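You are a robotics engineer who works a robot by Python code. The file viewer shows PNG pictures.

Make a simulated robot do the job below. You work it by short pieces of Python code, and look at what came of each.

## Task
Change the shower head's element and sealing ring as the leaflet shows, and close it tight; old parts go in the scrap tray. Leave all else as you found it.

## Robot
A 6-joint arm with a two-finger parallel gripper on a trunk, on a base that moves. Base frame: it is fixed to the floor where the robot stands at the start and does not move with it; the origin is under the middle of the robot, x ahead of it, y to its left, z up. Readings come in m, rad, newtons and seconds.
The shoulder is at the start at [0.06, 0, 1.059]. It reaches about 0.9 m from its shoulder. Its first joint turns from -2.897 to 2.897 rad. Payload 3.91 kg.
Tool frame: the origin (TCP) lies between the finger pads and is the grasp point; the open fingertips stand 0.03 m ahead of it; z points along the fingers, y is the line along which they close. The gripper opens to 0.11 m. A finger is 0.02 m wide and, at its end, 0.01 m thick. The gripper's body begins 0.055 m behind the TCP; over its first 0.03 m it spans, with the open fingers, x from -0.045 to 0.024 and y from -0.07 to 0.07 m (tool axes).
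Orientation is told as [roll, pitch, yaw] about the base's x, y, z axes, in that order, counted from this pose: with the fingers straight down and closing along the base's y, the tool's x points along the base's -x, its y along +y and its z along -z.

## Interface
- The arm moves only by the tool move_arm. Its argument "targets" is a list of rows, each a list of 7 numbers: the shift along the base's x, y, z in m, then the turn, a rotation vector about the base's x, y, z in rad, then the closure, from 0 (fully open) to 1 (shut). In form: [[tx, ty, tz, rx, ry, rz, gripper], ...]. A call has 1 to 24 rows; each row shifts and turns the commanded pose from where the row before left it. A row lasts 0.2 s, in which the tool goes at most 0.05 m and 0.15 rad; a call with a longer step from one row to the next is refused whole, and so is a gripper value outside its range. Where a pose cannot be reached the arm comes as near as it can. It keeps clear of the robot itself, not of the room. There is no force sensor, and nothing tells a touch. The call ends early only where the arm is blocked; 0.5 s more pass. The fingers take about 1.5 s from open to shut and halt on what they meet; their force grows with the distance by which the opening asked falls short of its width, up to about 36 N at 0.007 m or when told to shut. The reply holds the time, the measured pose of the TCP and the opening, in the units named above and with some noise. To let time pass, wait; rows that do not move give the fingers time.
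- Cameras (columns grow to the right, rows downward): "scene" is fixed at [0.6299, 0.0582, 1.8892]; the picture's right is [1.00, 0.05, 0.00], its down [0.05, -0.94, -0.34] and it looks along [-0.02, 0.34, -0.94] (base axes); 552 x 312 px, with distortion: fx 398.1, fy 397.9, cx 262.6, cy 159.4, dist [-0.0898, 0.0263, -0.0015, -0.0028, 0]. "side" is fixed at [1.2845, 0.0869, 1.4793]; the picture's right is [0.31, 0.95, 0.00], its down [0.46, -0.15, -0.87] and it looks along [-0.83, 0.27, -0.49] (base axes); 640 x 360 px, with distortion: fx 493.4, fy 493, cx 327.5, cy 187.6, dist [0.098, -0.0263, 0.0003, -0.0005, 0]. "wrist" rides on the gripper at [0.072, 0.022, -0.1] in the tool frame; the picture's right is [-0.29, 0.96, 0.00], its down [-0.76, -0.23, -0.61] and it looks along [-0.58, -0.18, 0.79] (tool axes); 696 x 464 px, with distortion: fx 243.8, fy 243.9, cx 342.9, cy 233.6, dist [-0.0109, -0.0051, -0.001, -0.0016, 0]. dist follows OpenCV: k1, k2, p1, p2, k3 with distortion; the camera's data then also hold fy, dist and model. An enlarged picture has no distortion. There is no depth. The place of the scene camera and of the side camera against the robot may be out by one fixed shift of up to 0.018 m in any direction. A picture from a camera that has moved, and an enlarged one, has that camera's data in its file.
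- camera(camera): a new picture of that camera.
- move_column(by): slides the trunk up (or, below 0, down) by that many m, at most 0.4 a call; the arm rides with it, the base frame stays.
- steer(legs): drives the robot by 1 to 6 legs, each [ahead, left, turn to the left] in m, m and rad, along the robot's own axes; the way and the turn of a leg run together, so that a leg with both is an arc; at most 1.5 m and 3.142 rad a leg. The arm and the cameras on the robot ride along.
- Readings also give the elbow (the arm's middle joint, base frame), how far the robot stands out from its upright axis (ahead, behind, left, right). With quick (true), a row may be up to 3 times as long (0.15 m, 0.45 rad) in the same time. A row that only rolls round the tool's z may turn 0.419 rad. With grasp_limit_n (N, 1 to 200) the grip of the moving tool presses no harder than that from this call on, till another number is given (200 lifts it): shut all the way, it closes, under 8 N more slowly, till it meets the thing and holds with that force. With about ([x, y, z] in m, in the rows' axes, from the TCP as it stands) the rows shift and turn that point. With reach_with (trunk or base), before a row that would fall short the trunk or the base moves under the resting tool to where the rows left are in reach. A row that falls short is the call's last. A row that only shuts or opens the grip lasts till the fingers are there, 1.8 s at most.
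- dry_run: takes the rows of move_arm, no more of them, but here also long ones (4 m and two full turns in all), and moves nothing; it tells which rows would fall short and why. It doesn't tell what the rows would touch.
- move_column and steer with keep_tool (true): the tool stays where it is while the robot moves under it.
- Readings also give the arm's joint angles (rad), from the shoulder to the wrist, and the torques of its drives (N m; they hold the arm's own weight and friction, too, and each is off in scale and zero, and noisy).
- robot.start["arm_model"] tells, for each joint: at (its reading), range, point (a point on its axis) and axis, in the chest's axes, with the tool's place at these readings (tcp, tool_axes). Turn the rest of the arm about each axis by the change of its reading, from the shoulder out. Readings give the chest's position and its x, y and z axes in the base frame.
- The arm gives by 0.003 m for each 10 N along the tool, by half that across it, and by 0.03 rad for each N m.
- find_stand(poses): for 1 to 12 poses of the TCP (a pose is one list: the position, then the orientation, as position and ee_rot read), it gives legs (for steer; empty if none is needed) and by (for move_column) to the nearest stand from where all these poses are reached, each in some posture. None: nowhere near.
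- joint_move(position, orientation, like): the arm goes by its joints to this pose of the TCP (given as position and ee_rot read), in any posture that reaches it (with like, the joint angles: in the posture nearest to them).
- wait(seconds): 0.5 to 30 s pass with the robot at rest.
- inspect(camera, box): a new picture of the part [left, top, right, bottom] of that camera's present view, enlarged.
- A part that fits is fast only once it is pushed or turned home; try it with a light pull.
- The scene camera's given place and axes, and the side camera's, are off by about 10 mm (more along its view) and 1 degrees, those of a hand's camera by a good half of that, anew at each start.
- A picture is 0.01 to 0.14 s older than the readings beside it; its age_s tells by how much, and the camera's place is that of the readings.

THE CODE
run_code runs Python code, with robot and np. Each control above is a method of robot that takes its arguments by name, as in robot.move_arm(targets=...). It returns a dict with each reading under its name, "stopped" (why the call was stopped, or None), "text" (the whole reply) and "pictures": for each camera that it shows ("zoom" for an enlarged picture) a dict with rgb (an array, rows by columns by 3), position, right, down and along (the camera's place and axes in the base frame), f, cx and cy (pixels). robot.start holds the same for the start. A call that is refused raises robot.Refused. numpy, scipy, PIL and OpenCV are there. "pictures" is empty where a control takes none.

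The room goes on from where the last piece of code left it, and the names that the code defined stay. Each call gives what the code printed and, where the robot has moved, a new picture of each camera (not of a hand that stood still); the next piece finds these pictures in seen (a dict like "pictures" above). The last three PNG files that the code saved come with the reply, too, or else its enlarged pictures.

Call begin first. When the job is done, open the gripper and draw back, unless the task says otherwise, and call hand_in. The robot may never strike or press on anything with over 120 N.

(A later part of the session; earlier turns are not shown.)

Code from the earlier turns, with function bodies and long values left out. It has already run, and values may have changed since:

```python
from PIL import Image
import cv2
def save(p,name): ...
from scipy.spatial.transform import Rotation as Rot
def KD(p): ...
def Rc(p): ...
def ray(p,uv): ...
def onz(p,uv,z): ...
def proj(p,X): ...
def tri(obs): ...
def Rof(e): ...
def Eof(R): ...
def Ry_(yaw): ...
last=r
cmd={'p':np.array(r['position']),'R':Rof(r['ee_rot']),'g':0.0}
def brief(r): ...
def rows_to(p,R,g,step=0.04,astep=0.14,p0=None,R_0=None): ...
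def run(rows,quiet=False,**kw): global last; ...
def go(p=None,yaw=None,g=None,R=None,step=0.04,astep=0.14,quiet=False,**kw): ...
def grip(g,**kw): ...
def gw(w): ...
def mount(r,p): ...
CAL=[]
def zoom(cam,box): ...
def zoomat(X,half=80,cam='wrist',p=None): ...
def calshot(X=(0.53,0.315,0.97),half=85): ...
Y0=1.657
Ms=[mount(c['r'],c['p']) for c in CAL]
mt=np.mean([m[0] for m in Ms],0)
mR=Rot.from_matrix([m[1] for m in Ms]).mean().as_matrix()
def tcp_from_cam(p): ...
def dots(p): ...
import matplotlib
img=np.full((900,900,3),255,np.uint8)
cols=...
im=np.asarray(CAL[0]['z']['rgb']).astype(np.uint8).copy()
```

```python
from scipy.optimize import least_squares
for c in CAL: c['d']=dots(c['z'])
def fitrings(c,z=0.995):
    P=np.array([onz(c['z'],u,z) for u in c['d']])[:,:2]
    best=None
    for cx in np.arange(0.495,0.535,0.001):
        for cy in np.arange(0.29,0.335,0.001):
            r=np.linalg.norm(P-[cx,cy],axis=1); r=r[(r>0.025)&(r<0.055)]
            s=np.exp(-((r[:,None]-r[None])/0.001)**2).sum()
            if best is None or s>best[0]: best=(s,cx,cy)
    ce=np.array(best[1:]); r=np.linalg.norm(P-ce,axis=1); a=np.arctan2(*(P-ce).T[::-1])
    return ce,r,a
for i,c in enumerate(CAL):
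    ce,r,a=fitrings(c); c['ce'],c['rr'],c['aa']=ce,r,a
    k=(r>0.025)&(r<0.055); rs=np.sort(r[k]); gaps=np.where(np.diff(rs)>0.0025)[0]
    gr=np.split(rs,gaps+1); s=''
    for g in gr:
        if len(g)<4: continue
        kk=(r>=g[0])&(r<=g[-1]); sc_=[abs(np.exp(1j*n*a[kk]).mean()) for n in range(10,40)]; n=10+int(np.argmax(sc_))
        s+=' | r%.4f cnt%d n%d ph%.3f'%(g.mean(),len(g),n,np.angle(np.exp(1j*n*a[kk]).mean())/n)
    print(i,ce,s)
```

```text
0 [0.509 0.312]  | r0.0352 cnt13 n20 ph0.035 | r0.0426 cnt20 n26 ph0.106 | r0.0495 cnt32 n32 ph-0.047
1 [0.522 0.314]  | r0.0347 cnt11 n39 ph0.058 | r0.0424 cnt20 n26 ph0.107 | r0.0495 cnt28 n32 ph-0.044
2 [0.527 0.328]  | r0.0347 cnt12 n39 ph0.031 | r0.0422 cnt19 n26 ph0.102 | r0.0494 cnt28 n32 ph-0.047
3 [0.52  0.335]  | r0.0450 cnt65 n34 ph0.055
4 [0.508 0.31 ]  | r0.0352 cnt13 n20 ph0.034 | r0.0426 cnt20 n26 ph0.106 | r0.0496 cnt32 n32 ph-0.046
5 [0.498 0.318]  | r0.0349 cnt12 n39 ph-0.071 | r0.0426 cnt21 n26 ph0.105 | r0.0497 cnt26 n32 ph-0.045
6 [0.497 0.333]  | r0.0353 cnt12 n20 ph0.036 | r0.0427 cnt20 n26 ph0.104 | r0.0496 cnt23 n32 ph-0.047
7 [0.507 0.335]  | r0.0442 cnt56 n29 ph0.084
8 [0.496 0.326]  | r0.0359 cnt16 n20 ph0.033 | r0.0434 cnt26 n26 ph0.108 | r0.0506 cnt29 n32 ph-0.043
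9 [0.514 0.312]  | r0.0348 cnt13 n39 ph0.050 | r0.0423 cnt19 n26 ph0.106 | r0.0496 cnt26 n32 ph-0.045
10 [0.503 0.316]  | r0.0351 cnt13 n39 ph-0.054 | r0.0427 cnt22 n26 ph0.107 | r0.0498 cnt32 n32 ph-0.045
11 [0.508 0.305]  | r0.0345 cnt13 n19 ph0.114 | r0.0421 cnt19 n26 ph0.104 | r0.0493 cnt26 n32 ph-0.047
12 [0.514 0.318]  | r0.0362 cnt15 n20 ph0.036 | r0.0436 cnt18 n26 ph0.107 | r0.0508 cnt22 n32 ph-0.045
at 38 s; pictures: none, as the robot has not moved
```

```python
NN=[20,26,32]; PH=[0.035,0.106,-0.046]; RR=[0.035,0.0426,0.0496]
for i in (3,7):
    c=CAL[i]; P=np.array([onz(c['z'],u,0.995) for u in c['d']])[:,:2]; best=None
    for cx in np.arange(0.495,0.535,0.001):
        for cy in np.arange(0.32,0.35,0.001):
            r=np.linalg.norm(P-[cx,cy],axis=1); s=sum(np.exp(-((r-q)/0.001)**2).sum() for q in RR)
            if best is None or s>best[0]: best=(s,cx,cy)
    c['ce']=np.array(best[1:]); c['rr']=np.linalg.norm(P-c['ce'],axis=1); c['aa']=np.arctan2(*(P-c['ce']).T[::-1]); print(best)
for c in CAL:
    s=1.02 if c['cmd'][0][2]>1.18 else 1.0
    ob=[]
    for u,r,a in zip(c['d'],c['rr']/s,c['aa']):
        j=int(np.argmin(abs(np.array(RR)-r)))
        if abs(RR[j]-r)>0.0018: continue
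        k=(a-PH[j])*NN[j]/2/np.pi
        if abs(k-round(k))>0.2: continue
        ob.append((j,round(k),u[0],u[1]))
    c['ob']=np.array(ob)
print([len(c['ob']) for c in CAL])
def corr(p,h,n=None):
    q=dict(p); R=Rc(p).T; t=np.array(p['position'])
    t=t+R@h[:3]; R=R@Rot.from_rotvec(h[3:6]).as_matrix()
    if n is not None:
        tc=tcp_from_cam(p)[0]; dR=Rot.from_rotvec(n[3:]).as_matrix(); t=tc+dR@(t-tc)+n[:3]; R=dR@R
    q['position']=t; q['right'],q['down'],q['along']=R.T; return q
print([np.abs(Rc(c['z'])-Rc(c['p'])).max() for c in CAL])
def res(x,base='cam'):
    h=x[:6]; ce=x[6:8]; zz=x[8:11]; rr=x[11:14]; ph=x[14:17]; out=[]
    for i,c in enumerate(CAL):
        n=x[17+6*i:23+6*i]; j=c['ob'][:,0].astype(int); a=ph[j]+c['ob'][:,1]*2*np.pi/np.array(NN)[j]
        X=np.c_[ce[0]+rr[j]*np.cos(a),ce[1]+rr[j]*np.sin(a),zz[j]]
        out.append(((proj(corr(c['z'],h,n),X)-c['ob'][:,2:])/0.4).ravel()); out.append(n/np.array([7e-4]*3+[2e-3]*3))
    out.append(h/np.array([.006]*3+[.012]*3))
    return np.concatenate(out)
x0=np.r_[np.zeros(6),0.511,0.324,[0.976]*3,np.array(RR)*1.08,PH,np.zeros(6*len(CAL))]
s=least_squares(res,x0,loss='soft_l1',x_scale=1e-3); x=s.x
print(np.sqrt(np.mean(s.fun**2)),x[:17]); sg=np.sqrt(np.diag(np.linalg.inv(s.jac.T@s.jac))); print(sg[:17]); print(x[17:].reshape(-1,6)*1000)
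```

```text
(np.float64(54.262013283989106), np.float64(0.52), np.float64(0.339))
(np.float64(46.289498533671185), np.float64(0.507), np.float64(0.341))
[65, 59, 59, 65, 65, 59, 55, 57, 71, 58, 67, 58, 55]
[np.float64(0.0), np.float64(0.0), np.float64(0.0), np.float64(0.0), np.float64(0.0), np.float64(0.0), np.float64(0.0), np.float64(0.0), np.float64(0.0), np.float64(0.0), np.float64(0.0), np.float64(0.0), np.float64(0.0)]
0.2780344218009144 [ 0.0019  0.0075  0.0046 -0.005  -0.0084  0.0081  0.5095  0.3275  0.9789
  0.9768  0.9747  0.0382  0.0462  0.0542  0.0222  0.0946 -0.0564]
[0.0004 0.0057 0.0075 0.0009 0.0031 0.0039 0.0003 0.0003 0.0094 0.0095
 0.0095 0.0002 0.0002 0.0003 0.0049 0.0049 0.0049]
[[-0.5592 -0.4048 -0.2602 -0.0604  0.0536  1.4555]
 [-0.3779  0.7307  0.0194  0.2946  0.0585 -0.406 ]
 [ 0.0796 -0.061   0.492  -0.0087 -0.0048  0.3827]
 [ 0.1147 -0.3078 -0.6438  0.516  -0.2871 -2.1802]
 [ 0.5602  1.486  -0.6603  0.0963 -1.4328 -0.1923]
 [-0.2939  0.3697 -0.4958  0.6734  0.6101  1.0403]
 [-0.3985 -0.3127  0.1115 -0.1448  0.4032 -0.433 ]
 [ 0.3485  0.1349  0.3969  0.2818 -0.4466  0.7113]
 [-0.1495 -0.0368  0.3299  0.4988  0.0471 -1.6325]
 [ 0.961   0.0717 -0.0501  0.5184 -1.8762 -1.1872]
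 [ 0.0995 -0.2312  0.197  -0.0092  0.2389  0.8037]
 [ 0.1763 -0.0691  0.842   0.2143  0.4528  0.6802]
 [-0.2602 -0.4291 -0.269   0.0298  0.2681 -0.038 ]]
at 38 s; pictures: none, as the robot has not moved
```

```python
HE=x[:6].copy(); xs=x.copy()
C0=np.array([0.5095,0.3275,0.977])
def tilt(rx,ry,yaw): return Rot.from_rotvec([rx,ry,0]).as_matrix()@Ry_(yaw)
for rx,ry,dy,dist in [(0.5,0,0,0.15),(-0.3,0,0,0.15),(0,0.5,0,0.15),(0,-0.5,0,0.15),(0.45,0,1.6,0.15),(0.45,0,-1.6,0.15),(0,0,0,0.11)]:
    R=tilt(rx,ry,Y0+dy); pos=C0-R[:,2]*dist
    go([0.51,0.32,1.15],quiet=True)
    rows=rows_to(pos,R,0)
    d=robot.dry_run(targets=[[float(v) for v in q] for q in rows]); print(d['text'][:150])
    go(pos,R=R,quiet=True); calshot(C0,75)
save(CAL[-7]['z'],'a.png');save(CAL[-5]['z'],'b.png');save(CAL[-1]['z'],'c.png')
```

```text
every row is in reach
[-0.0003  0.0019  0.0009] [ 0.003   0.0003 -0.001 ] [ 0.0713  0.0204 -0.1004]
every row is in reach
[0.0015 0.0001 0.0022] [-0.0031 -0.0009  0.0032] [ 0.0708  0.0227 -0.0991]
every row is in reach
[ 0.0016 -0.0003  0.0011] [ 0.0009 -0.0024  0.0054] [ 0.0708  0.0226 -0.0998]
every row is in reach
[0.0005 0.0005 0.0013] [-0.0017  0.0003  0.0025] [ 0.0711  0.0228 -0.0983]
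every row is in reach
[-0.0003  0.0005  0.0005] [ 0.0051 -0.0044  0.0028] [ 0.0712  0.0206 -0.0995]
would fall short: row 13, 14, 15, 16, 17, 18, 19, 20, 21, 22, 23 (row 13: joint 6 at its end (1 is at the shoulder); short by 0.003 m and 0.122 rad; a
[-0.0004  0.0279  0.0175] [ 0.0095  0.643  -1.356 ] [ 0.0736  0.0216 -0.1002]
would fall short: row 1, 2, 3, 4, 5, 6, 7, 8, 9, 10, 11, 12 (row 1: joint 6 at its end (1 is at the shoulder); short by 0.005 m and 0.14 rad; another 
[-0.0048 -0.0092  0.0629] [ 0.0447  0.7043 -3.0293] [ 0.0714  0.0224 -0.0979]
at 60 s; pictures: scene, wrist, side, a.png, b.png, c.png
```

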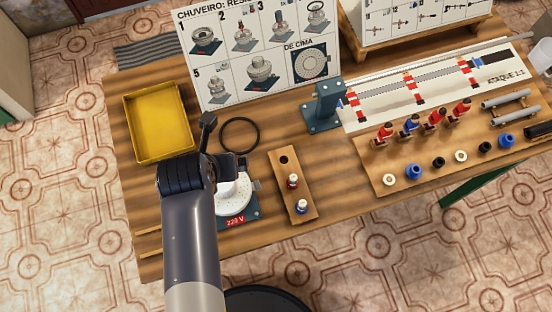

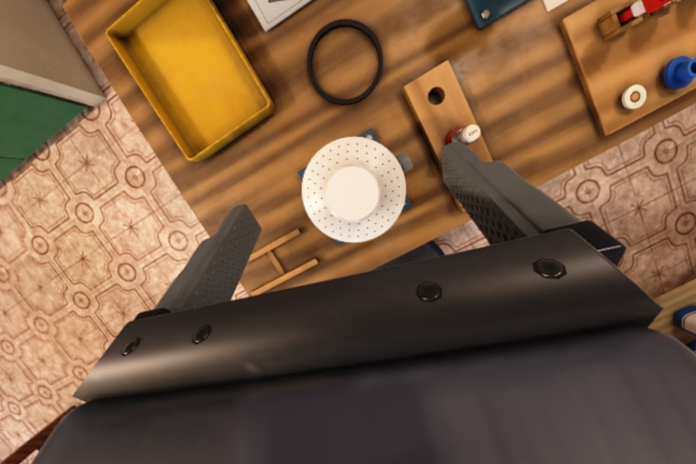

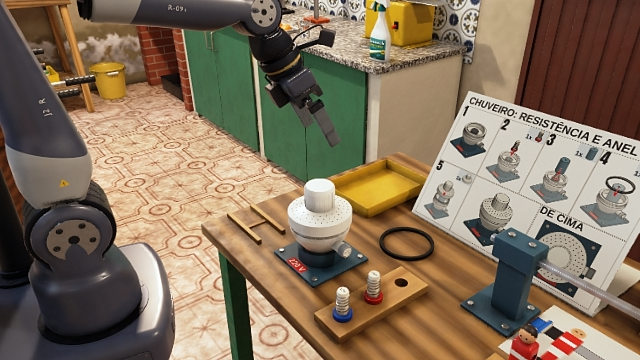

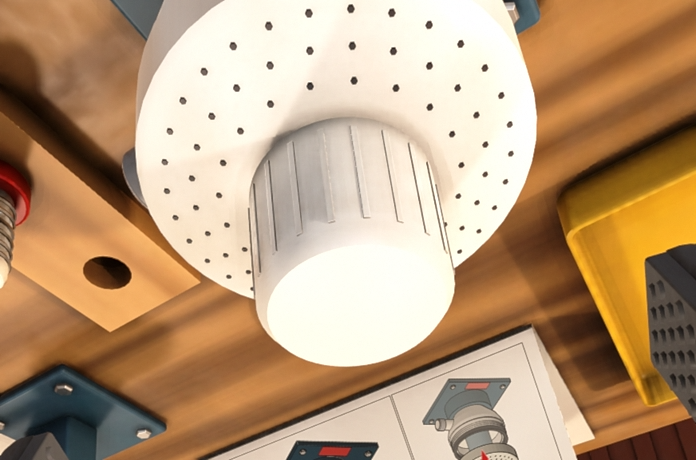

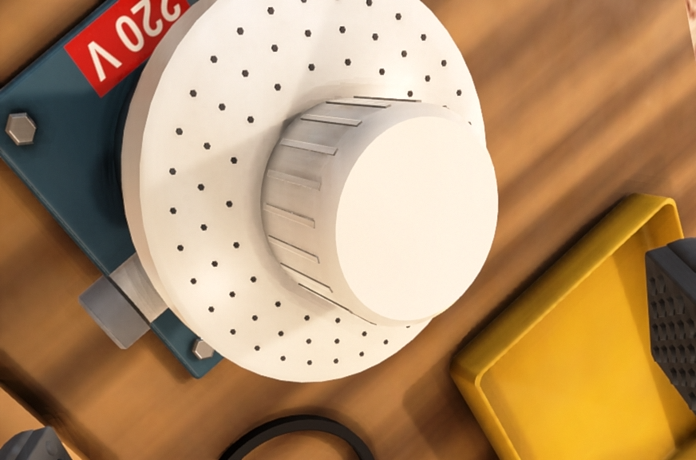

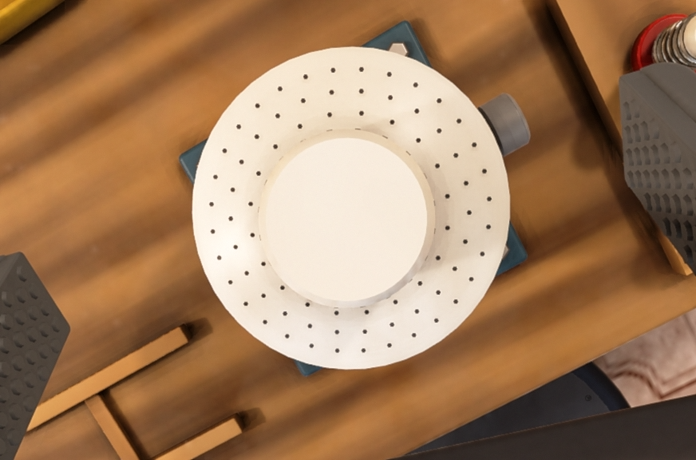

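```python
print(last['text'])
def sync():
    global last
    last=robot.wait(seconds=0.5); cmd['p']=np.array(last['position']); cmd['R']=Rof(last['ee_rot'])
def run(rows,quiet=False,check=True,**kw):
    global last
    for i in range(0,len(rows),24):
        ch=[[float(x) for x in q] for q in rows[i:i+24]]
        if check and np.abs(np.array(ch)[:,:6]).max()>0 and 'about' not in kw:
            d=robot.dry_run(targets=ch)['text']
            if 'every row is in reach' not in d: raise RuntimeError(d)
        r=robot.move_arm(targets=ch,**kw); last=r
        for q in ch:
            cmd['p']=cmd['p']+np.array(q[:3]); cmd['R']=Rot.from_rotvec(q[3:6]).as_matrix()@cmd['R']; cmd['g']=q[6]
        dp=np.linalg.norm(np.array(r['position'])-cmd['p']); da=Rot.from_matrix(Rof(r['ee_rot'])@cmd['R'].T).magnitude()
        if r['stopped'] or dp>0.012 or da>0.12 or 'short' in r['text']:
            print('OFF',dp,da,r['text']); cmd['p']=np.array(r['position']); cmd['R']=Rof(r['ee_rot']); raise RuntimeError('off')
    if not quiet: brief(r)
    return r
def curyaw():
    y=Eof(cmd['R'])[2]; return (y-Y0+np.pi)%(2*np.pi)-np.pi+Y0
def go(p=None,yaw=None,g=None,R=None,step=0.04,astep=0.14,quiet=False,**kw):
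    p=cmd['p'] if p is None else np.array(p,float)
    g=cmd['g'] if g is None else g
    if R is None and yaw is not None and abs(yaw-curyaw())>2.5:
        pm=(cmd['p']+p)/2; Rm=Ry_((yaw+curyaw())/2)
        return run(rows_to(pm,Rm,g,step,astep)+rows_to(p,Ry_(yaw),g,step,astep,pm,Rm),quiet,**kw)
    if R is None: R=cmd['R'] if yaw is None else Ry_(yaw)
    return run(rows_to(p,R,g,step,astep),quiet,**kw)
sync(); print(curyaw())
```

```text
clock: 59.7
position: [0.5047, 0.3183, 1.1499]
ee_rot: [0.081, 0.451, -1.434]
gripper_width: 0.1099
joint angles: [-0.115, 0.059, 0.0, 1.696, -0.136, 0.946, -3.004]
joint torques: [-0.6, -7.59, -0.04, -7.09, -0.2, -0.51, -0.01]
elbow: [0.5643, -0.0878, 1.4251]
out of reach, approached as far as the arm can: row 1 (row 1: joint 6 at its end (1 is at the shoulder); short by 0.004 m and 0.14 rad)
joints allow a turn about the tool's z of: [5.934, 0.0]
trunk travel left (down, up): [-0.499, 0.091]
robot x, y, heading: [0.5652, -0.1437, 1.657]
stands out: [0.502, 0.296, 0.296, 0.296]
chest position: [0.5676, -0.1413, 1.0595]
chest axes: [[-0.0836, 0.9965, -0.0002], [-0.9965, -0.0836, -0.0005], [-0.0005, 0.0002, 1.0]]
-1.4340000000000002
at 60 s; pictures: scene, wrist, side
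```

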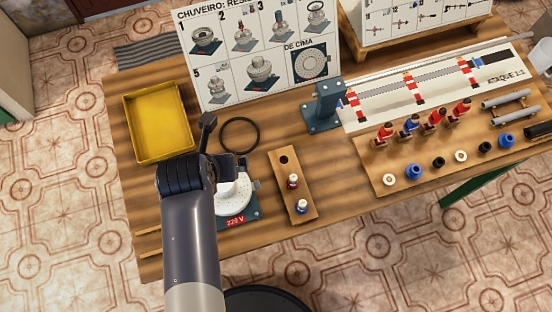

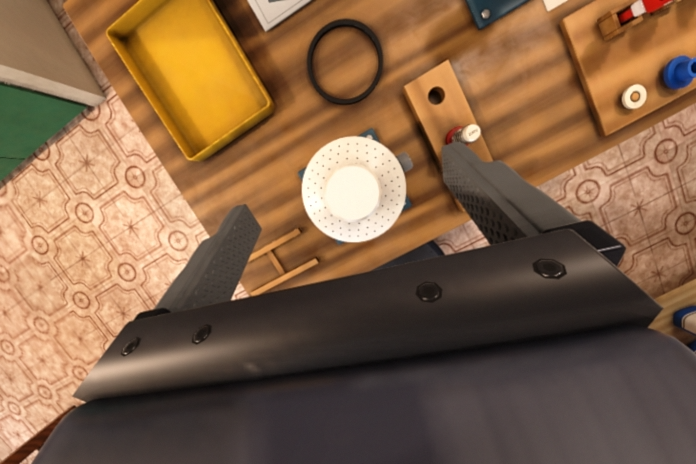

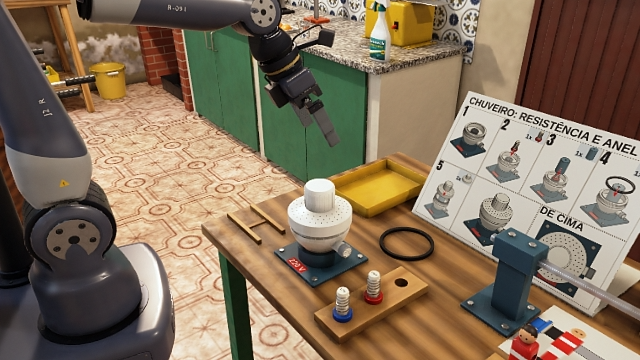

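```python
go([0.51,0.3275,1.15],R=Ry_(Y0+2.0)); go(yaw=Y0)
def model(x):
    ce=x[6:8]; zz=x[8:11]; rr=x[11:14]; ph=x[14:17]; ids=[(j,k) for j in range(3) for k in range(NN[j])]
    return np.array(ids),np.array([[ce[0]+rr[j]*np.cos(ph[j]+k*2*np.pi/NN[j]),ce[1]+rr[j]*np.sin(ph[j]+k*2*np.pi/NN[j]),zz[j]] for j,k in ids])
ids,XM=model(xs)
for c in CAL[13:]:
    d=dots(c['z']); U=proj(corr(c['z'],HE),XM); best=None
    for du in range(-30,31,2):
        for dv in range(-30,31,2):
            D=np.linalg.norm(U[None]+[du,dv]-d[:,None],axis=2).min(1); sc_=np.exp(-(D/4)**2).sum()
            if best is None or sc_>best[0]: best=(sc_,du,dv)
    D=np.linalg.norm(U[None]+best[1:]-d[:,None],axis=2); k=D.min(1)<7
    c['ob']=np.c_[ids[D.argmin(1)[k]],d[k]]; print(best,len(d),k.sum())
x0=np.r_[xs[:17],np.zeros(6*len(CAL))]
s=least_squares(res,x0,loss='soft_l1',x_scale=1e-3); x=s.x
print(np.sqrt(np.mean(s.fun**2)),x[:17]); sg=np.sqrt(np.diag(np.linalg.inv(s.jac.T@s.jac))); print(sg[:17]); print(x[17:].reshape(-1,6)*1000)
```

```text
t 62.4 p [0.512  0.3275 1.1507] e [ 0.003 -0.005 -2.621] w 0.1099 q [-0.042  0.309  0.     1.353  0.005  1.484 -1.965] stop None
t 66.0 p [0.5125 0.3276 1.1507] e [-0.005 -0.006  1.659] w 0.1099 q [-0.045  0.302  0.     1.361 -0.003  1.471  0.04 ] stop None
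(np.float64(41.429099312042844), -4, -8) 57 56
(np.float64(74.35967560143423), 2, 0) 77 77
(np.float64(47.53175803480095), -6, 0) 53 53
(np.float64(45.180289035550544), 12, -4) 52 51
(np.float64(47.87980408626595), 10, 4) 55 54
(np.float64(70.9440343324949), 0, 8) 77 77
(np.float64(65.18022651931939), 0, 12) 78 78
0.33209232535758426 [ 0.0017  0.0037  0.0094 -0.0056 -0.0066  0.0057  0.5094  0.3272  0.9733
  0.9713  0.9692  0.0381  0.0461  0.0541  0.0248  0.0973 -0.0537]
[0.0003 0.0006 0.0012 0.0007 0.0014 0.0017 0.0002 0.0002 0.0008 0.0008
 0.0008 0.0002 0.0002 0.0002 0.002  0.002  0.002 ]
[[-0.7621 -0.4672 -0.2262 -0.252   0.234   1.1776]
 [-0.676   0.5701  0.0418  0.103   0.1177 -0.6645]
 [-0.172  -0.3382  0.5139 -0.206  -0.0088  0.1458]
 [-0.0291 -0.6346 -0.6168  0.5262 -0.3446 -2.4416]
 [ 0.3577  1.4205 -0.6302 -0.0524 -1.1999 -0.4602]
 [-0.3642  0.293  -0.4539  0.6345  0.8607  0.7619]
 [-0.4084 -0.4736  0.1537 -0.1326  0.5545 -0.7211]
 [ 0.297  -0.1463  0.4332  0.2666 -0.4001  0.4382]
 [-0.2054 -0.1374  0.2261  0.3767  0.2243 -1.9216]
 [ 0.5815  0.1336 -0.0186  0.3028 -1.5189 -1.4866]
 [-0.1057 -0.5527  0.2024 -0.379   0.4212  0.5367]
 [ 0.1625 -0.0405  0.8515  0.0338  0.6234  0.4058]
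 [-0.6529 -0.6913 -0.3694 -0.2216  0.6871 -0.3145]
 [-0.6916  0.012  -0.6955  0.1532  0.3955 -0.4128]
 [ 0.4575  1.0539 -0.208   1.0896 -0.6417  0.8131]
 [ 0.3456  0.1782 -1.1641  0.6729 -0.0151 -0.1434]
 [ 0.3316  0.1246  1.1936  0.2356 -0.0009  0.5063]
 [ 1.2954  0.1277 -0.0414  0.6707 -1.0986  0.8159]
 [ 0.3231 -0.3154  0.1459 -0.8896 -0.3662  0.4966]
 [ 0.0457  1.1621  0.8288  0.611   0.1353  0.7607]]
at 66 s; pictures: scene, wrist, side
```

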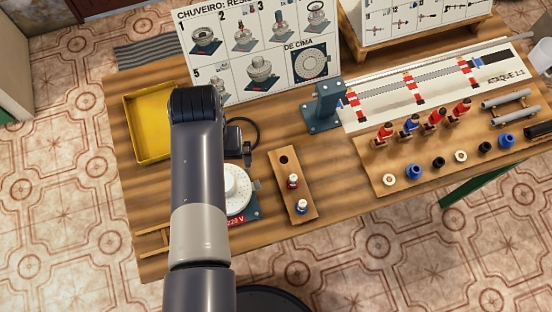

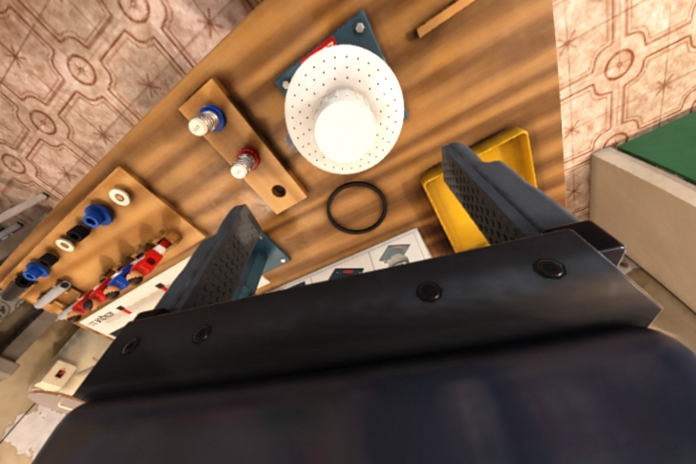

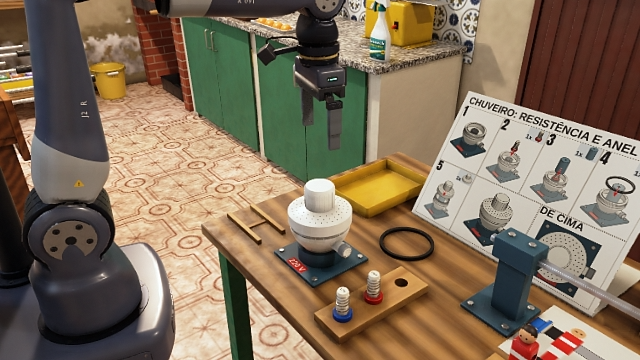

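```python
HE=x[:6].copy(); xs=x.copy(); NS=x[17:].reshape(-1,6)
E1=[];E2=[];E3=[]
for c,n in zip(CAL,NS):
    tc,Rt=tcp_from_cam(c['p']); true=tc+n[:3]
    E1.append(tc-true);E2.append(np.array(c['r']['position'])-true);E3.append(c['cmd'][0]-true)
    c['P']=corr(c['p'],HE,n); c['Z']=corr(c['z'],HE,n)
for E in(E1,E2,E3[:18]): print(np.mean(E,0)*1000,np.std(E,0)*1000)
print(np.std((np.array(E1)+E2)/2,0)*1000)
def W(p): return corr(p,HE)
def overlay(p,curves,name,scale=1):
    im=np.asarray(p['rgb']).astype(np.uint8).copy()
    if scale!=1: im=cv2.resize(im,None,fx=scale,fy=scale,interpolation=cv2.INTER_CUBIC)
    for i,X in enumerate(curves):
        U=(proj(p,X)+0.5)*scale-0.5; col=[(255,0,0),(0,255,0),(0,128,255),(255,0,255),(0,255,255),(255,255,0)][i%6]
        if len(U)==1: cv2.drawMarker(im,tuple(int(round(v)) for v in U[0]),col,cv2.MARKER_CROSS,12,1)
        else: cv2.polylines(im,[np.round(U*16).astype(np.int32)],False,col,1,cv2.LINE_AA,4)
    Image.fromarray(im).save(name)
def circ(c,r,n=72):
    a=np.linspace(0,2*np.pi,n+1); return np.c_[c[0]+r*np.cos(a),c[1]+r*np.sin(a),np.full(n+1,c[2])]
z=W(zoom('wrist',[200,110,520,300])); tc,Rt=tcp_from_cam(seen['wrist'])
def toolpts(P,tc,Rt): return np.array(P)@Rt.T+tc
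cur=[toolpts([[-.01,s_*.055,-.03],[-.01,s_*.055,.03],[.01,s_*.055,.03],[.01,s_*.055,-.03]],tc,Rt) for s_ in(1,-1)]+[toolpts([[-.01,s_*.055,.03],[-.01,s_*.065,.03],[.01,s_*.065,.03],[.01,s_*.055,.03]],tc,Rt) for s_ in(1,-1)]
overlay(z,cur,'a.png',2)
HC=np.array([0.5094,0.3272])
overlay(CAL[15]['Z'],[circ([*HC,1.02],0.025),circ([*HC,0.975],0.027),circ([*HC,0.967],0.062)],'b.png',2)
```

```text
[-0.0065 -0.0639 -0.0084] [0.5064 0.582  0.5693]
[ 0.0104 -0.6261  0.0521] [0.5802 0.6932 0.6279]
[-0.8782 -2.0091 -1.1565] [0.5678 0.767  0.4345]
[0.3681 0.4852 0.3898]
at 66 s; pictures: a.png, b.png
```

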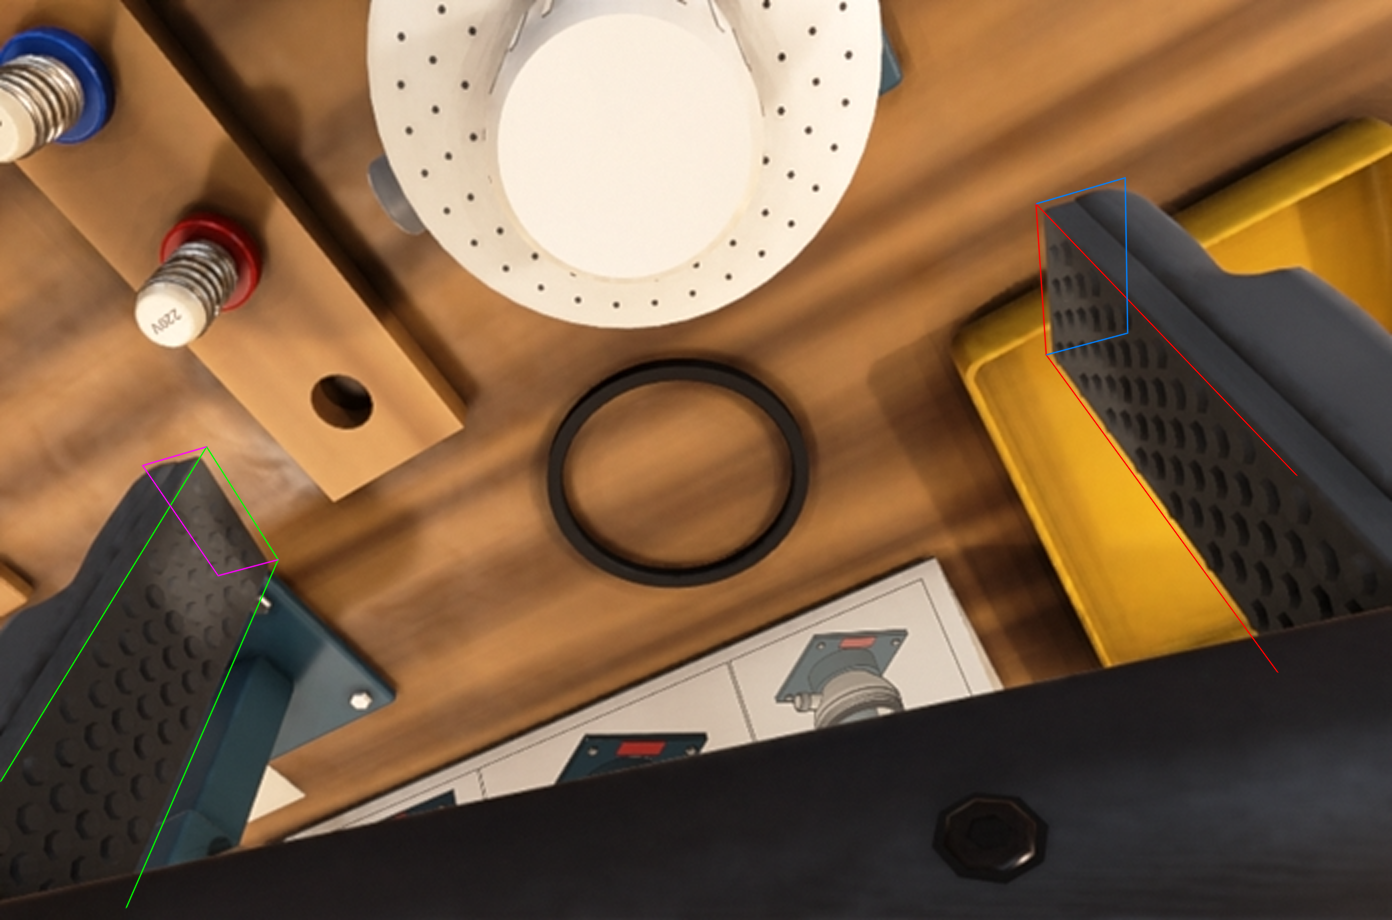

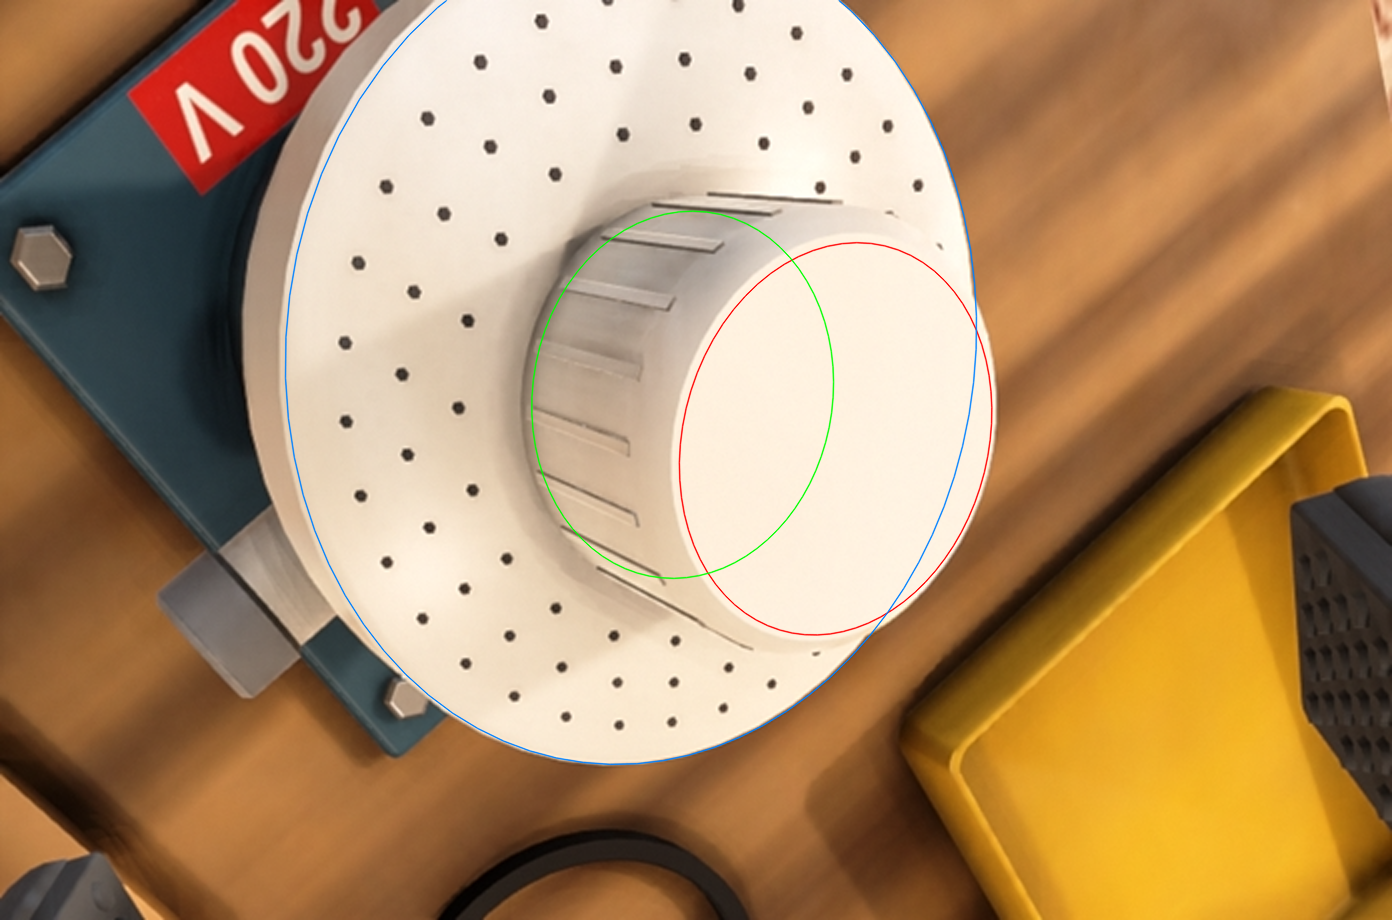

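```python
OFF=np.zeros(3)
def wshot(X=None,half=80,box=None):
    p=robot.camera(camera='wrist')['pictures']['wrist']
    tc,Rt=tcp_from_cam(p); rd=np.array(last['position'])+[0,0.0005,0]
    n=np.r_[(rd-tc)*0.45,0.4*Rot.from_matrix(Rof(last['ee_rot'])@Rt.T).as_rotvec()]
    P=corr(p,HE,n); P['tc']=tc+n[:3]; P['Rt']=Rot.from_rotvec(n[3:]).as_matrix()@Rt
    if X is None and box is None: return P
    z=zoom('wrist',box) if box is not None else zoomat(X,half,p=P)
    Z=corr(z,HE,n); Z['tc']=P['tc']; Z['Rt']=P['Rt']; return Z
go([0.40,0.25,1.10],yaw=Y0+0.3); zH1=wshot([0.36,0.21,0.87],85); save(zH1,'a.png')
go([0.35,0.22,1.05],yaw=Y0+1.5); zH2=wshot([0.36,0.21,0.87],110); save(zH2,'b.png')
```

```text
t 67.3 p [0.4007 0.2484 1.1003] e [ 0.    -0.003  1.958] w 0.1099 q [-0.372  0.223  0.     1.607  0.     1.307  0.066] stop None
t 69.4 p [0.352  0.2217 1.0493] e [ 0.004  0.    -3.122] w 0.1099 q [-0.525  0.288  0.     1.698  0.003  1.157 -0.984] stop None
at 69 s; pictures: scene, wrist, side, a.png, b.png
```

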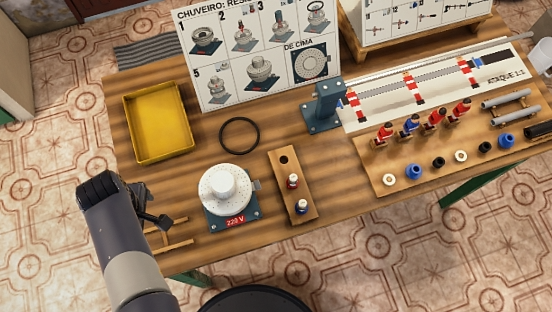

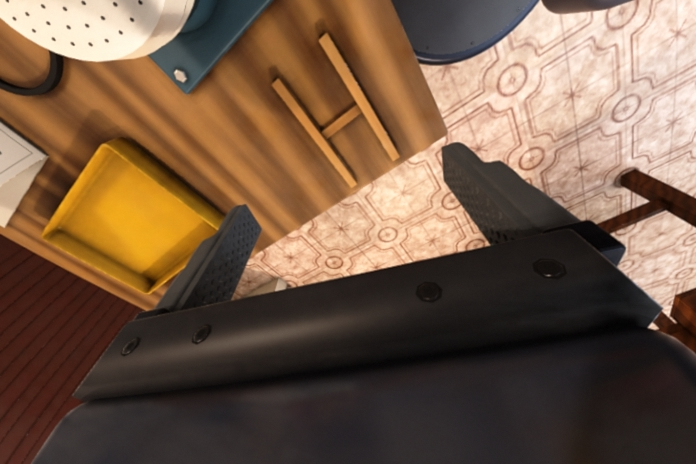

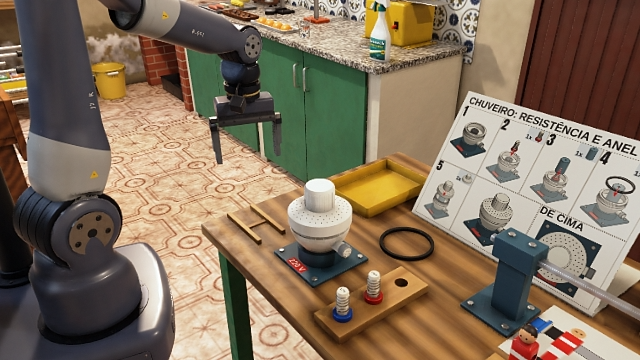

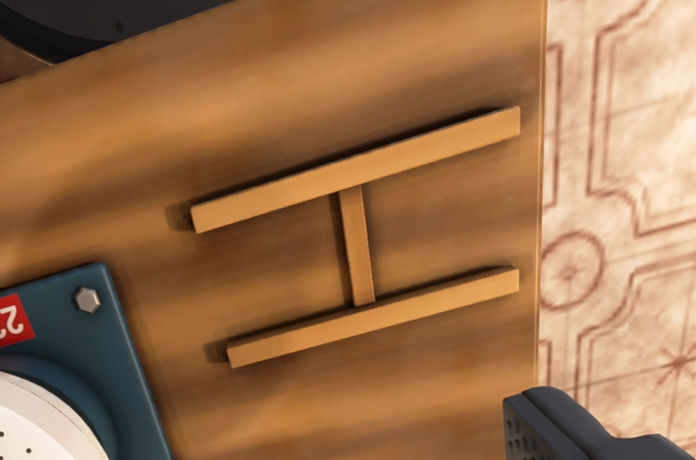

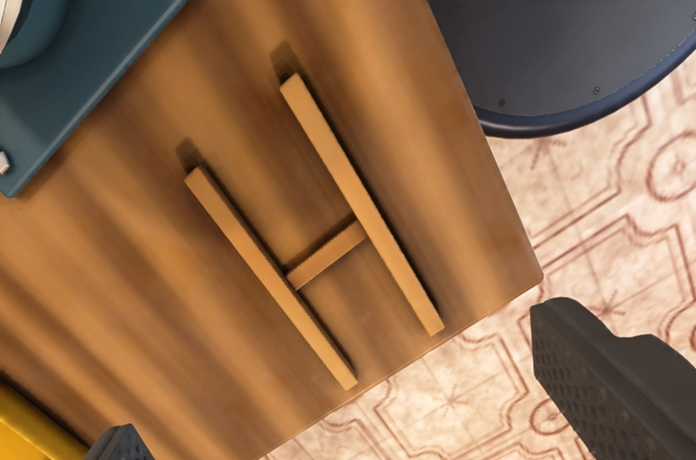

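```python
Hc=[]
for a,b in [((197,233),(279,88)),((192,209),(297,75)),((232,367),(184,180)),((228,347),(200,169)),((520,135),(430,336)),((519,109),(444,327)),((518,291),(346,390)),((518,270),(358,383)),((356,306),(295,290))]:
    X,e=tri([(zH1,a),(zH2,b)]);Hc.append(X);print(X,e)
print(np.mean(Hc[:8],0))
for z in(0.855,0.86,0.865,0.87):
    a=onz(zH1,(546,10),z);b=onz(zH1,(537,380),z);d=(b-a)/np.linalg.norm(b-a);n=np.array([-d[1],d[0],0])
    print(z,[(onz(zH2,u,z)-a)@n for u in[(541,281),(262,459)]])
print(tri([(zH1,(88,300)),(CAL[0]['P'],proj(CAL[0]['P'],onz(zH1,(88,300),0.875))[0])]))
go([0.53,0.44,1.12],yaw=Y0); zR1=wshot([0.53,0.5,0.87],70); save(zR1,'a.png')
go([0.52,0.48,1.10],yaw=Y0+1.6); zR2=wshot([0.53,0.5,0.87],70); save(zR2,'b.png')
```

```text
[0.4253 0.2248 0.8338] [0.0004 0.0004]
[0.4272 0.2143 0.8455] [0.0002 0.0002]
[0.4033 0.2891 0.8235] [0.0003 0.0003]
[0.4062 0.2736 0.8434] [0.0003 0.0003]
[0.2874 0.1752 0.8486] [0.0002 0.0002]
[0.2928 0.1669 0.854 ] [0.0003 0.0003]
[0.2692 0.2333 0.8536] [0.0001 0.0001]
[0.2736 0.2243 0.8572] [0. 0.]
[0.359  0.2328 0.932 ] [0.0008 0.0008]
[0.3481 0.2252 0.845 ]
0.855 [np.float64(-0.002147480023940701), np.float64(-2.8214267946008556e-05)]
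0.86 [np.float64(-0.002685313182557529), np.float64(-0.0006028118839105117)]
0.865 [np.float64(-0.0032231463411743775), np.float64(-0.001177409499874997)]
0.87 [np.float64(-0.003760979499791202), np.float64(-0.001752007115839517)]
(array([0.4711, 0.2506, 0.875 ]), array([0., 0.]))
t 72.1 p [0.5313 0.4418 1.1187] e [0.002 0.    1.663] w 0.1099 q [ 0.023  0.628  0.     0.993  0.002  1.518 -0.031] stop None
t 75.0 p [0.5231 0.481  1.0987] e [-0.001 -0.006 -3.023] w 0.1099 q [ 0.014  0.756  0.     0.846  0.005  1.536 -1.618] stop None
at 75 s; pictures: scene, wrist, side, a.png, b.png
```

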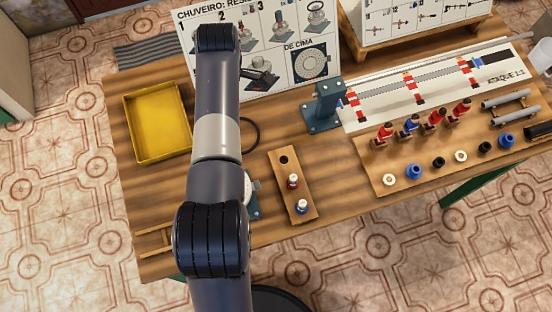

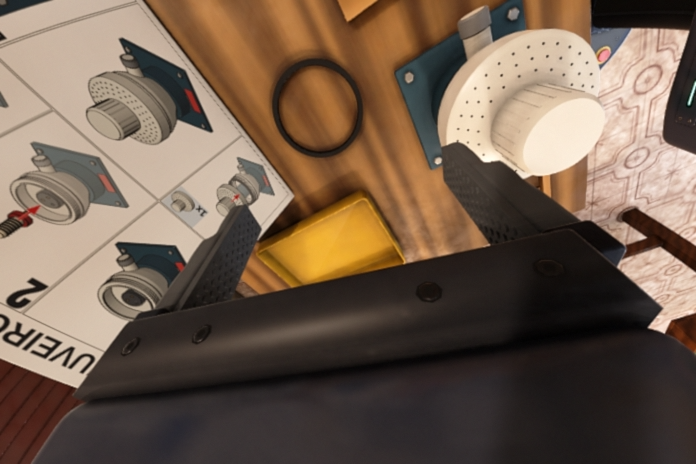

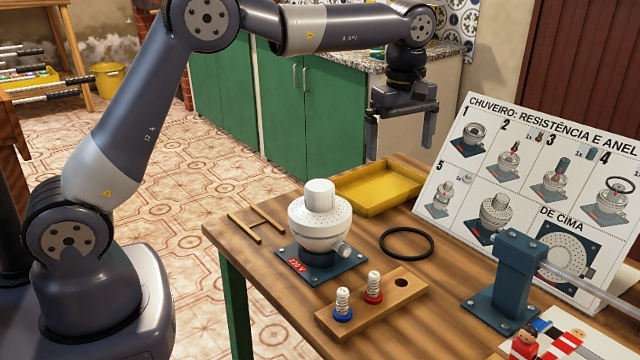

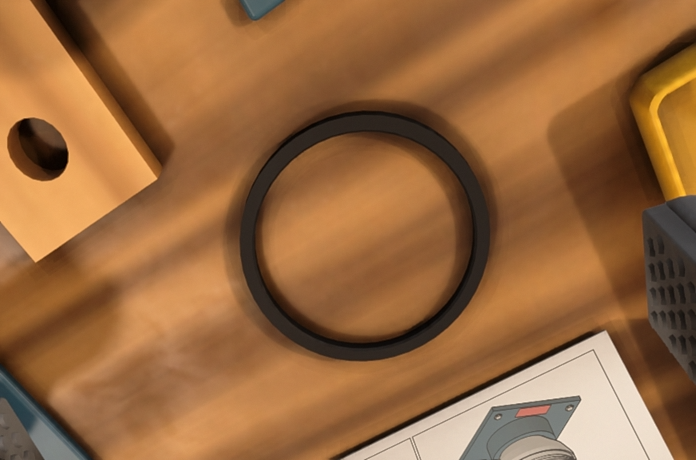

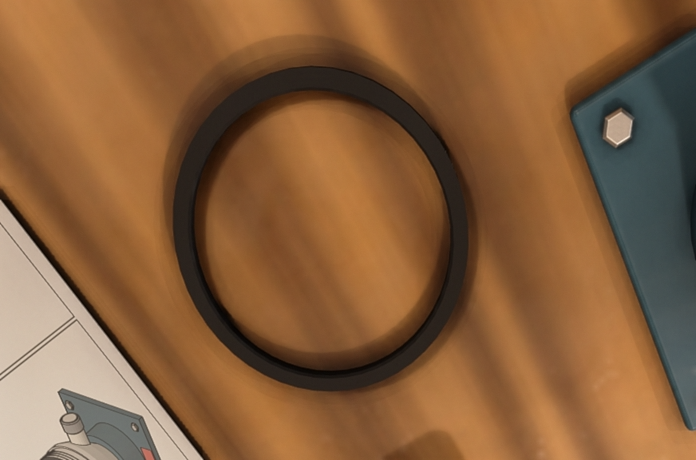

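```python
from scipy import ndimage as ndi
def rays(p,U):
    K,D=KD(p); n=cv2.undistortPoints(np.array(U,float)[:,None,:],K,D)[:,0]
    d=np.c_[n,np.ones(len(n))]@Rc(p); return np.array(p['position']),d/np.linalg.norm(d,axis=1)[:,None]
def onzs(p,U,z):
    o,d=rays(p,U); return o+d*((z-o[2])/d[:,2])[:,None]
def segd(A,B):
    d=B-A; t=np.clip(-(A*d).sum(1)/np.maximum((d*d).sum(1),1e-12),0,1); return np.linalg.norm(A+t[:,None]*d,axis=1)
def ringedges(p,c,rm,thr=0.5,span=0.010):
    g=np.asarray(p['rgb']).astype(float)[...,0]; out=[];inn=[]
    for a in np.linspace(0,2*np.pi,60,endpoint=False):
        rr=np.linspace(rm-span,rm+span,81); X=np.c_[c[0]+rr*np.cos(a),c[1]+rr*np.sin(a),np.full(81,c[2])]; U=proj(p,X)
        if U.min()<1 or U[:,0].max()>g.shape[1]-2 or U[:,1].max()>g.shape[0]-2: continue
        v=ndi.map_coordinates(g,[U[:,1],U[:,0]],order=1)
        if min(v[0],v[-1])<90 or v.min()>70: continue
        gr=np.gradient(ndi.gaussian_filter1d(v,1.0)); m=np.argmin(ndi.gaussian_filter1d(v,6))
        inn.append(U[np.argmin(gr[:m+1])]); out.append(U[m+np.argmax(gr[m:])])
    return np.array(inn),np.array(out)
c=onz(zR1,(365,236),0.86); print(c,onz(zR2,(322,228),0.86))
views=[zR1,zR2]+[CAL[i]['P'] for i in(0,1,2,6,7,9,12,18,19)]
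c=np.array([c[0],c[1],0.86])
for it in range(2):
    ED=[ringedges(p,c,0.049,span=0.012) for p in views]; print([len(e[0]) for e in ED])
    def rr_(x):
        o=[]
        for p,(i_,o_) in zip(views,ED):
            if len(i_)<10: continue
            wgt=p['f']/600
            A=onzs(p,o_,x[2])[:,:2]-x[:2];B=onzs(p,o_,x[3])[:,:2]-x[:2]; o.append(wgt*(segd(A,B)-x[5]))
            A=onzs(p,i_,x[2])[:,:2]-x[:2];B=onzs(p,i_,x[3])[:,:2]-x[:2]; o.append(wgt*(np.maximum(np.linalg.norm(A,axis=1),np.linalg.norm(B,axis=1))-x[4]))
        return np.concatenate(o)*1000
    s=least_squares(rr_,[c[0],c[1],c[2]-0.003,c[2]+0.003,0.045,0.052],loss='soft_l1',f_scale=0.3,x_scale=1e-3); print(s.x,np.median(abs(s.fun)))
    c=np.array([*s.x[:2],s.x[2:4].mean()])
RG=s.x
overlay(zR2,[circ([*RG[:2],RG[3]],RG[4]),circ([*RG[:2],RG[3]],RG[5]),circ([*RG[:2],RG[2]],RG[4]),circ([*RG[:2],RG[2]],RG[5])],'a.png',2)
```

```text
[0.5229 0.5066 0.86  ] [0.5319 0.5104 0.86  ]
[45, 41, 55, 44, 39, 26, 0, 54, 47, 39, 43]
[0.5248 0.513  0.851  0.8563 0.05   0.0571] 0.2955832354588025
[55, 49, 50, 40, 42, 34, 0, 59, 56, 30, 58]
[0.5249 0.5129 0.8511 0.8571 0.05   0.0571] 0.3108981403565741
at 75 s; pictures: a.png
```

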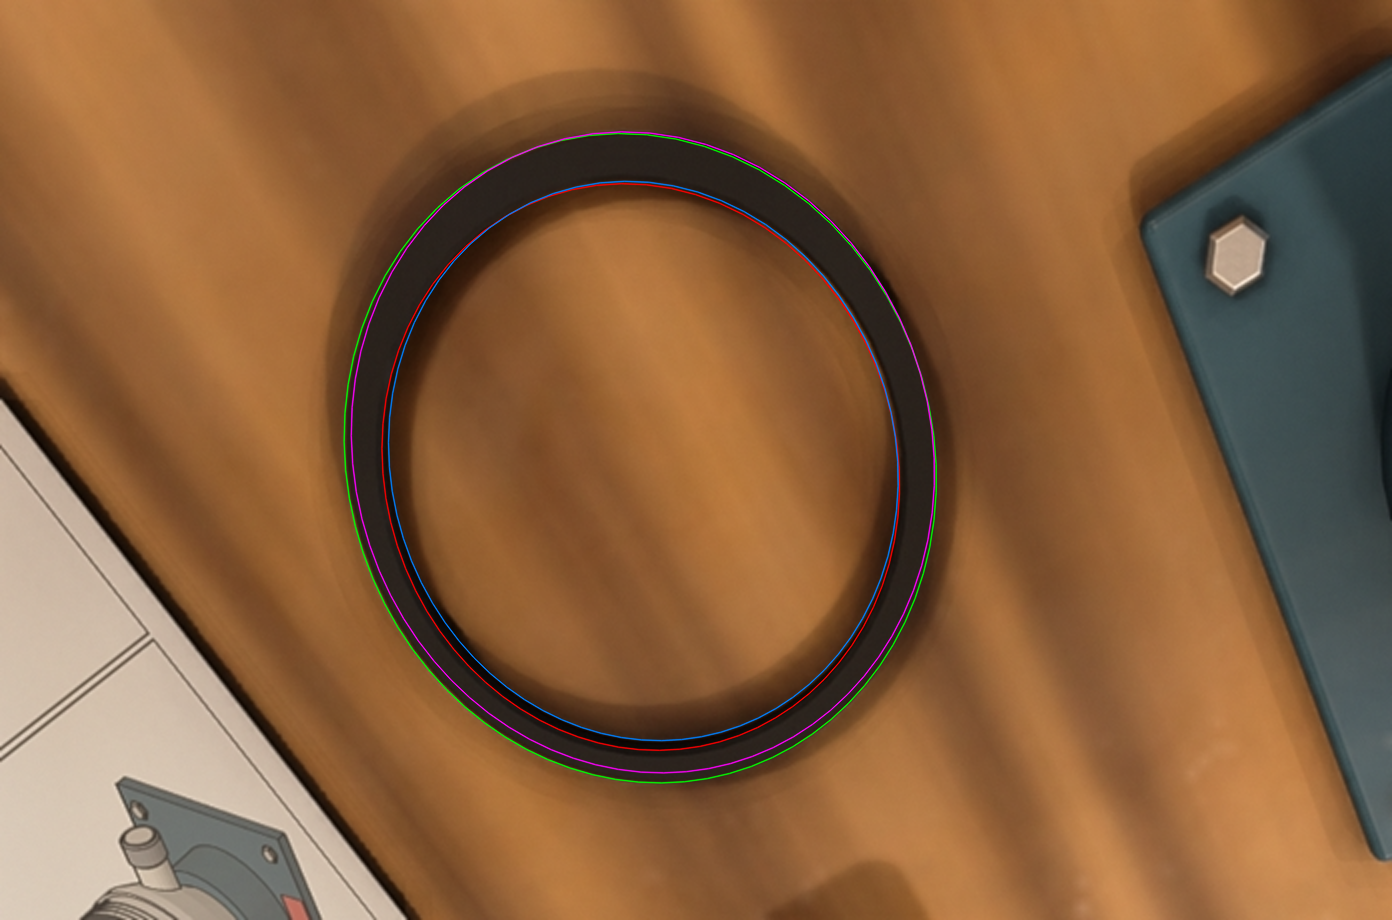

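```python
ZT=0.851
for z in (0.863,0.868):
    print(z,np.mean([onz(zH1,a,z) for a in[(197,233),(192,209),(232,367),(228,347),(520,135),(519,109),(518,291),(518,270)]],0),np.mean([onz(zH2,a,z) for a in[(279,88),(297,75),(184,180),(200,169),(430,336),(444,327),(346,390),(358,383)]],0))
def offs():
    P=wshot(); return np.r_[P['tc']-cmd['p'],Rot.from_matrix(P['Rt']@cmd['R'].T).as_rotvec()]
def rebase(o):
    cmd['p']=cmd['p']+o[:3]; cmd['R']=Rot.from_rotvec(o[3:]).as_matrix()@cmd['R']
O=[]
go([0.51,0.40,1.12],yaw=Y0+0.8,quiet=True)
for dy,z in[(0,1.10),(-0.7,1.09),(-1.4,1.08),(-2.1,1.075),(-2.75,1.07)]:
    go([*HC,z],yaw=Y0+dy,quiet=True); O.append(offs())
print(np.array(O)*1000); rebase(np.mean(O,0))
go([*HC,1.065],yaw=Y0-2.75)
```

```text
0.863 [0.3495 0.2224 0.863 ] [0.3504 0.2231 0.863 ]
0.868 [0.3503 0.2218 0.868 ] [0.3516 0.2227 0.868 ]
[[ 1.5661  1.1169 -1.4305  7.2871 -2.2955  2.2963]
 [ 1.6841  1.3584 -1.0975  2.9422 -2.6227  2.5997]
 [ 1.2025  2.2533 -0.2933  5.1176 -5.3545  4.3171]
 [ 1.7599  1.9808 -0.8092 -2.2738 -7.4791  1.6178]
 [ 1.5435  1.549  -0.8516 -0.6219 -5.9037 -1.9501]]
t 84.8 p [0.5099 0.3259 1.0651] e [-0.007 -0.01  -1.095] w 0.1099 q [-0.045  0.375  0.     1.529  0.003  1.248  2.794] stop None
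at 85 s; pictures: scene, wrist, side
```

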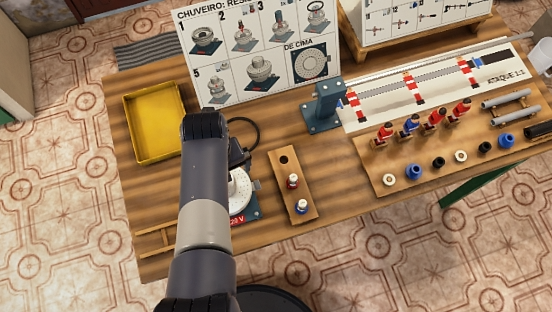

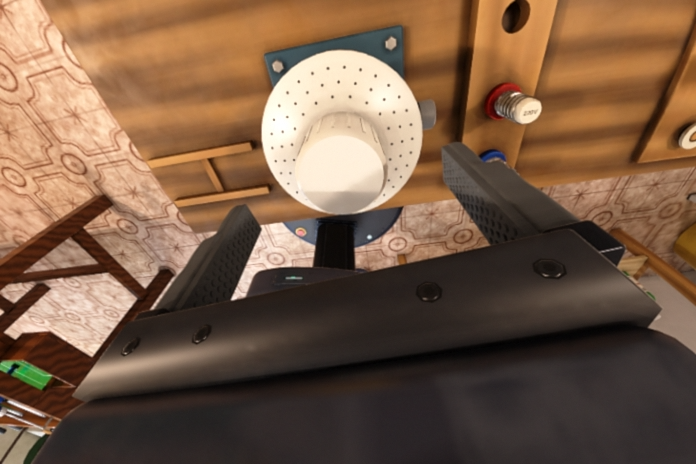

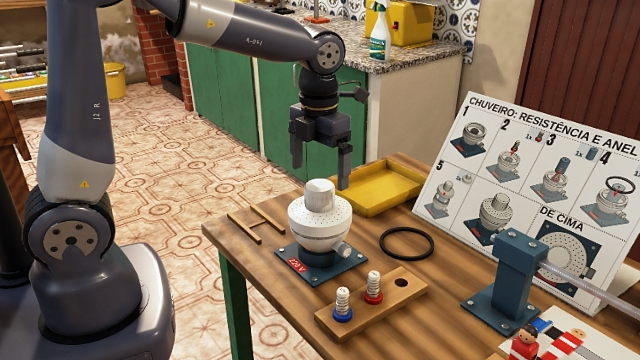

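```python
def offs():
    P=wshot(); return np.r_[P['tc']-cmd['p'],Rot.from_matrix(cmd['R'].T@P['Rt']).as_rotvec()]
def rebase(o):
    cmd['p']=cmd['p']+o[:3]; cmd['R']=cmd['R']@Rot.from_rotvec(o[3:]).as_matrix()
O=[offs()]
for dy,z in[(-2.2,1.07),(-1.6,1.075),(-1.0,1.07),(-1.6,1.065),(-2.2,1.07),(-2.75,1.065)]:
    go([*HC,z],yaw=Y0+dy,quiet=True); O.append(offs())
print(np.array(O)*1000); rebase(np.mean(O,0))
go([*HC,1.06],yaw=Y0-2.75)
go([*HC,1.013],step=0.015); print(offs()*1000)
z=wshot([*HC,1.0],130); overlay(z,[circ([*HC,1.02],0.026)],'a.png')
save(zoom('side',[250,140,390,290]),'b.png')
```

```text
[[  0.1454  -0.387    0.4105   6.219   -9.6263   1.928 ]
 [  0.0512  -1.7251   0.1301   0.0347  -5.4042  -7.0027]
 [  0.1017   0.6367   0.33     0.8817  -7.9794  -1.9265]
 [  0.5909  -0.2146   1.0154   5.     -10.0469  -6.7318]
 [ -0.5395   0.2388  -0.4622   7.4611  -4.511   -0.9573]
 [ -0.669    0.5459   0.2575   0.9872  -7.212    2.3981]
 [  0.3829   1.3562   0.2889   4.4257 -10.1519   4.318 ]]
t 93.2 p [0.5093 0.3271 1.0612] e [-0.001 -0.003 -1.096] w 0.1099 q [-0.049  0.379  0.     1.539 -0.002  1.223  2.801] stop None
t 94.6 p [0.5097 0.3269 1.0132] e [-0.001 -0.003 -1.096] w 0.1099 q [-0.047  0.442  0.     1.613 -0.002  1.089  2.8  ] stop None
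[ 0.0369  0.2507  0.104   0.1809 -3.524   3.2609]
at 95 s; pictures: scene, wrist, side, a.png, b.png
```

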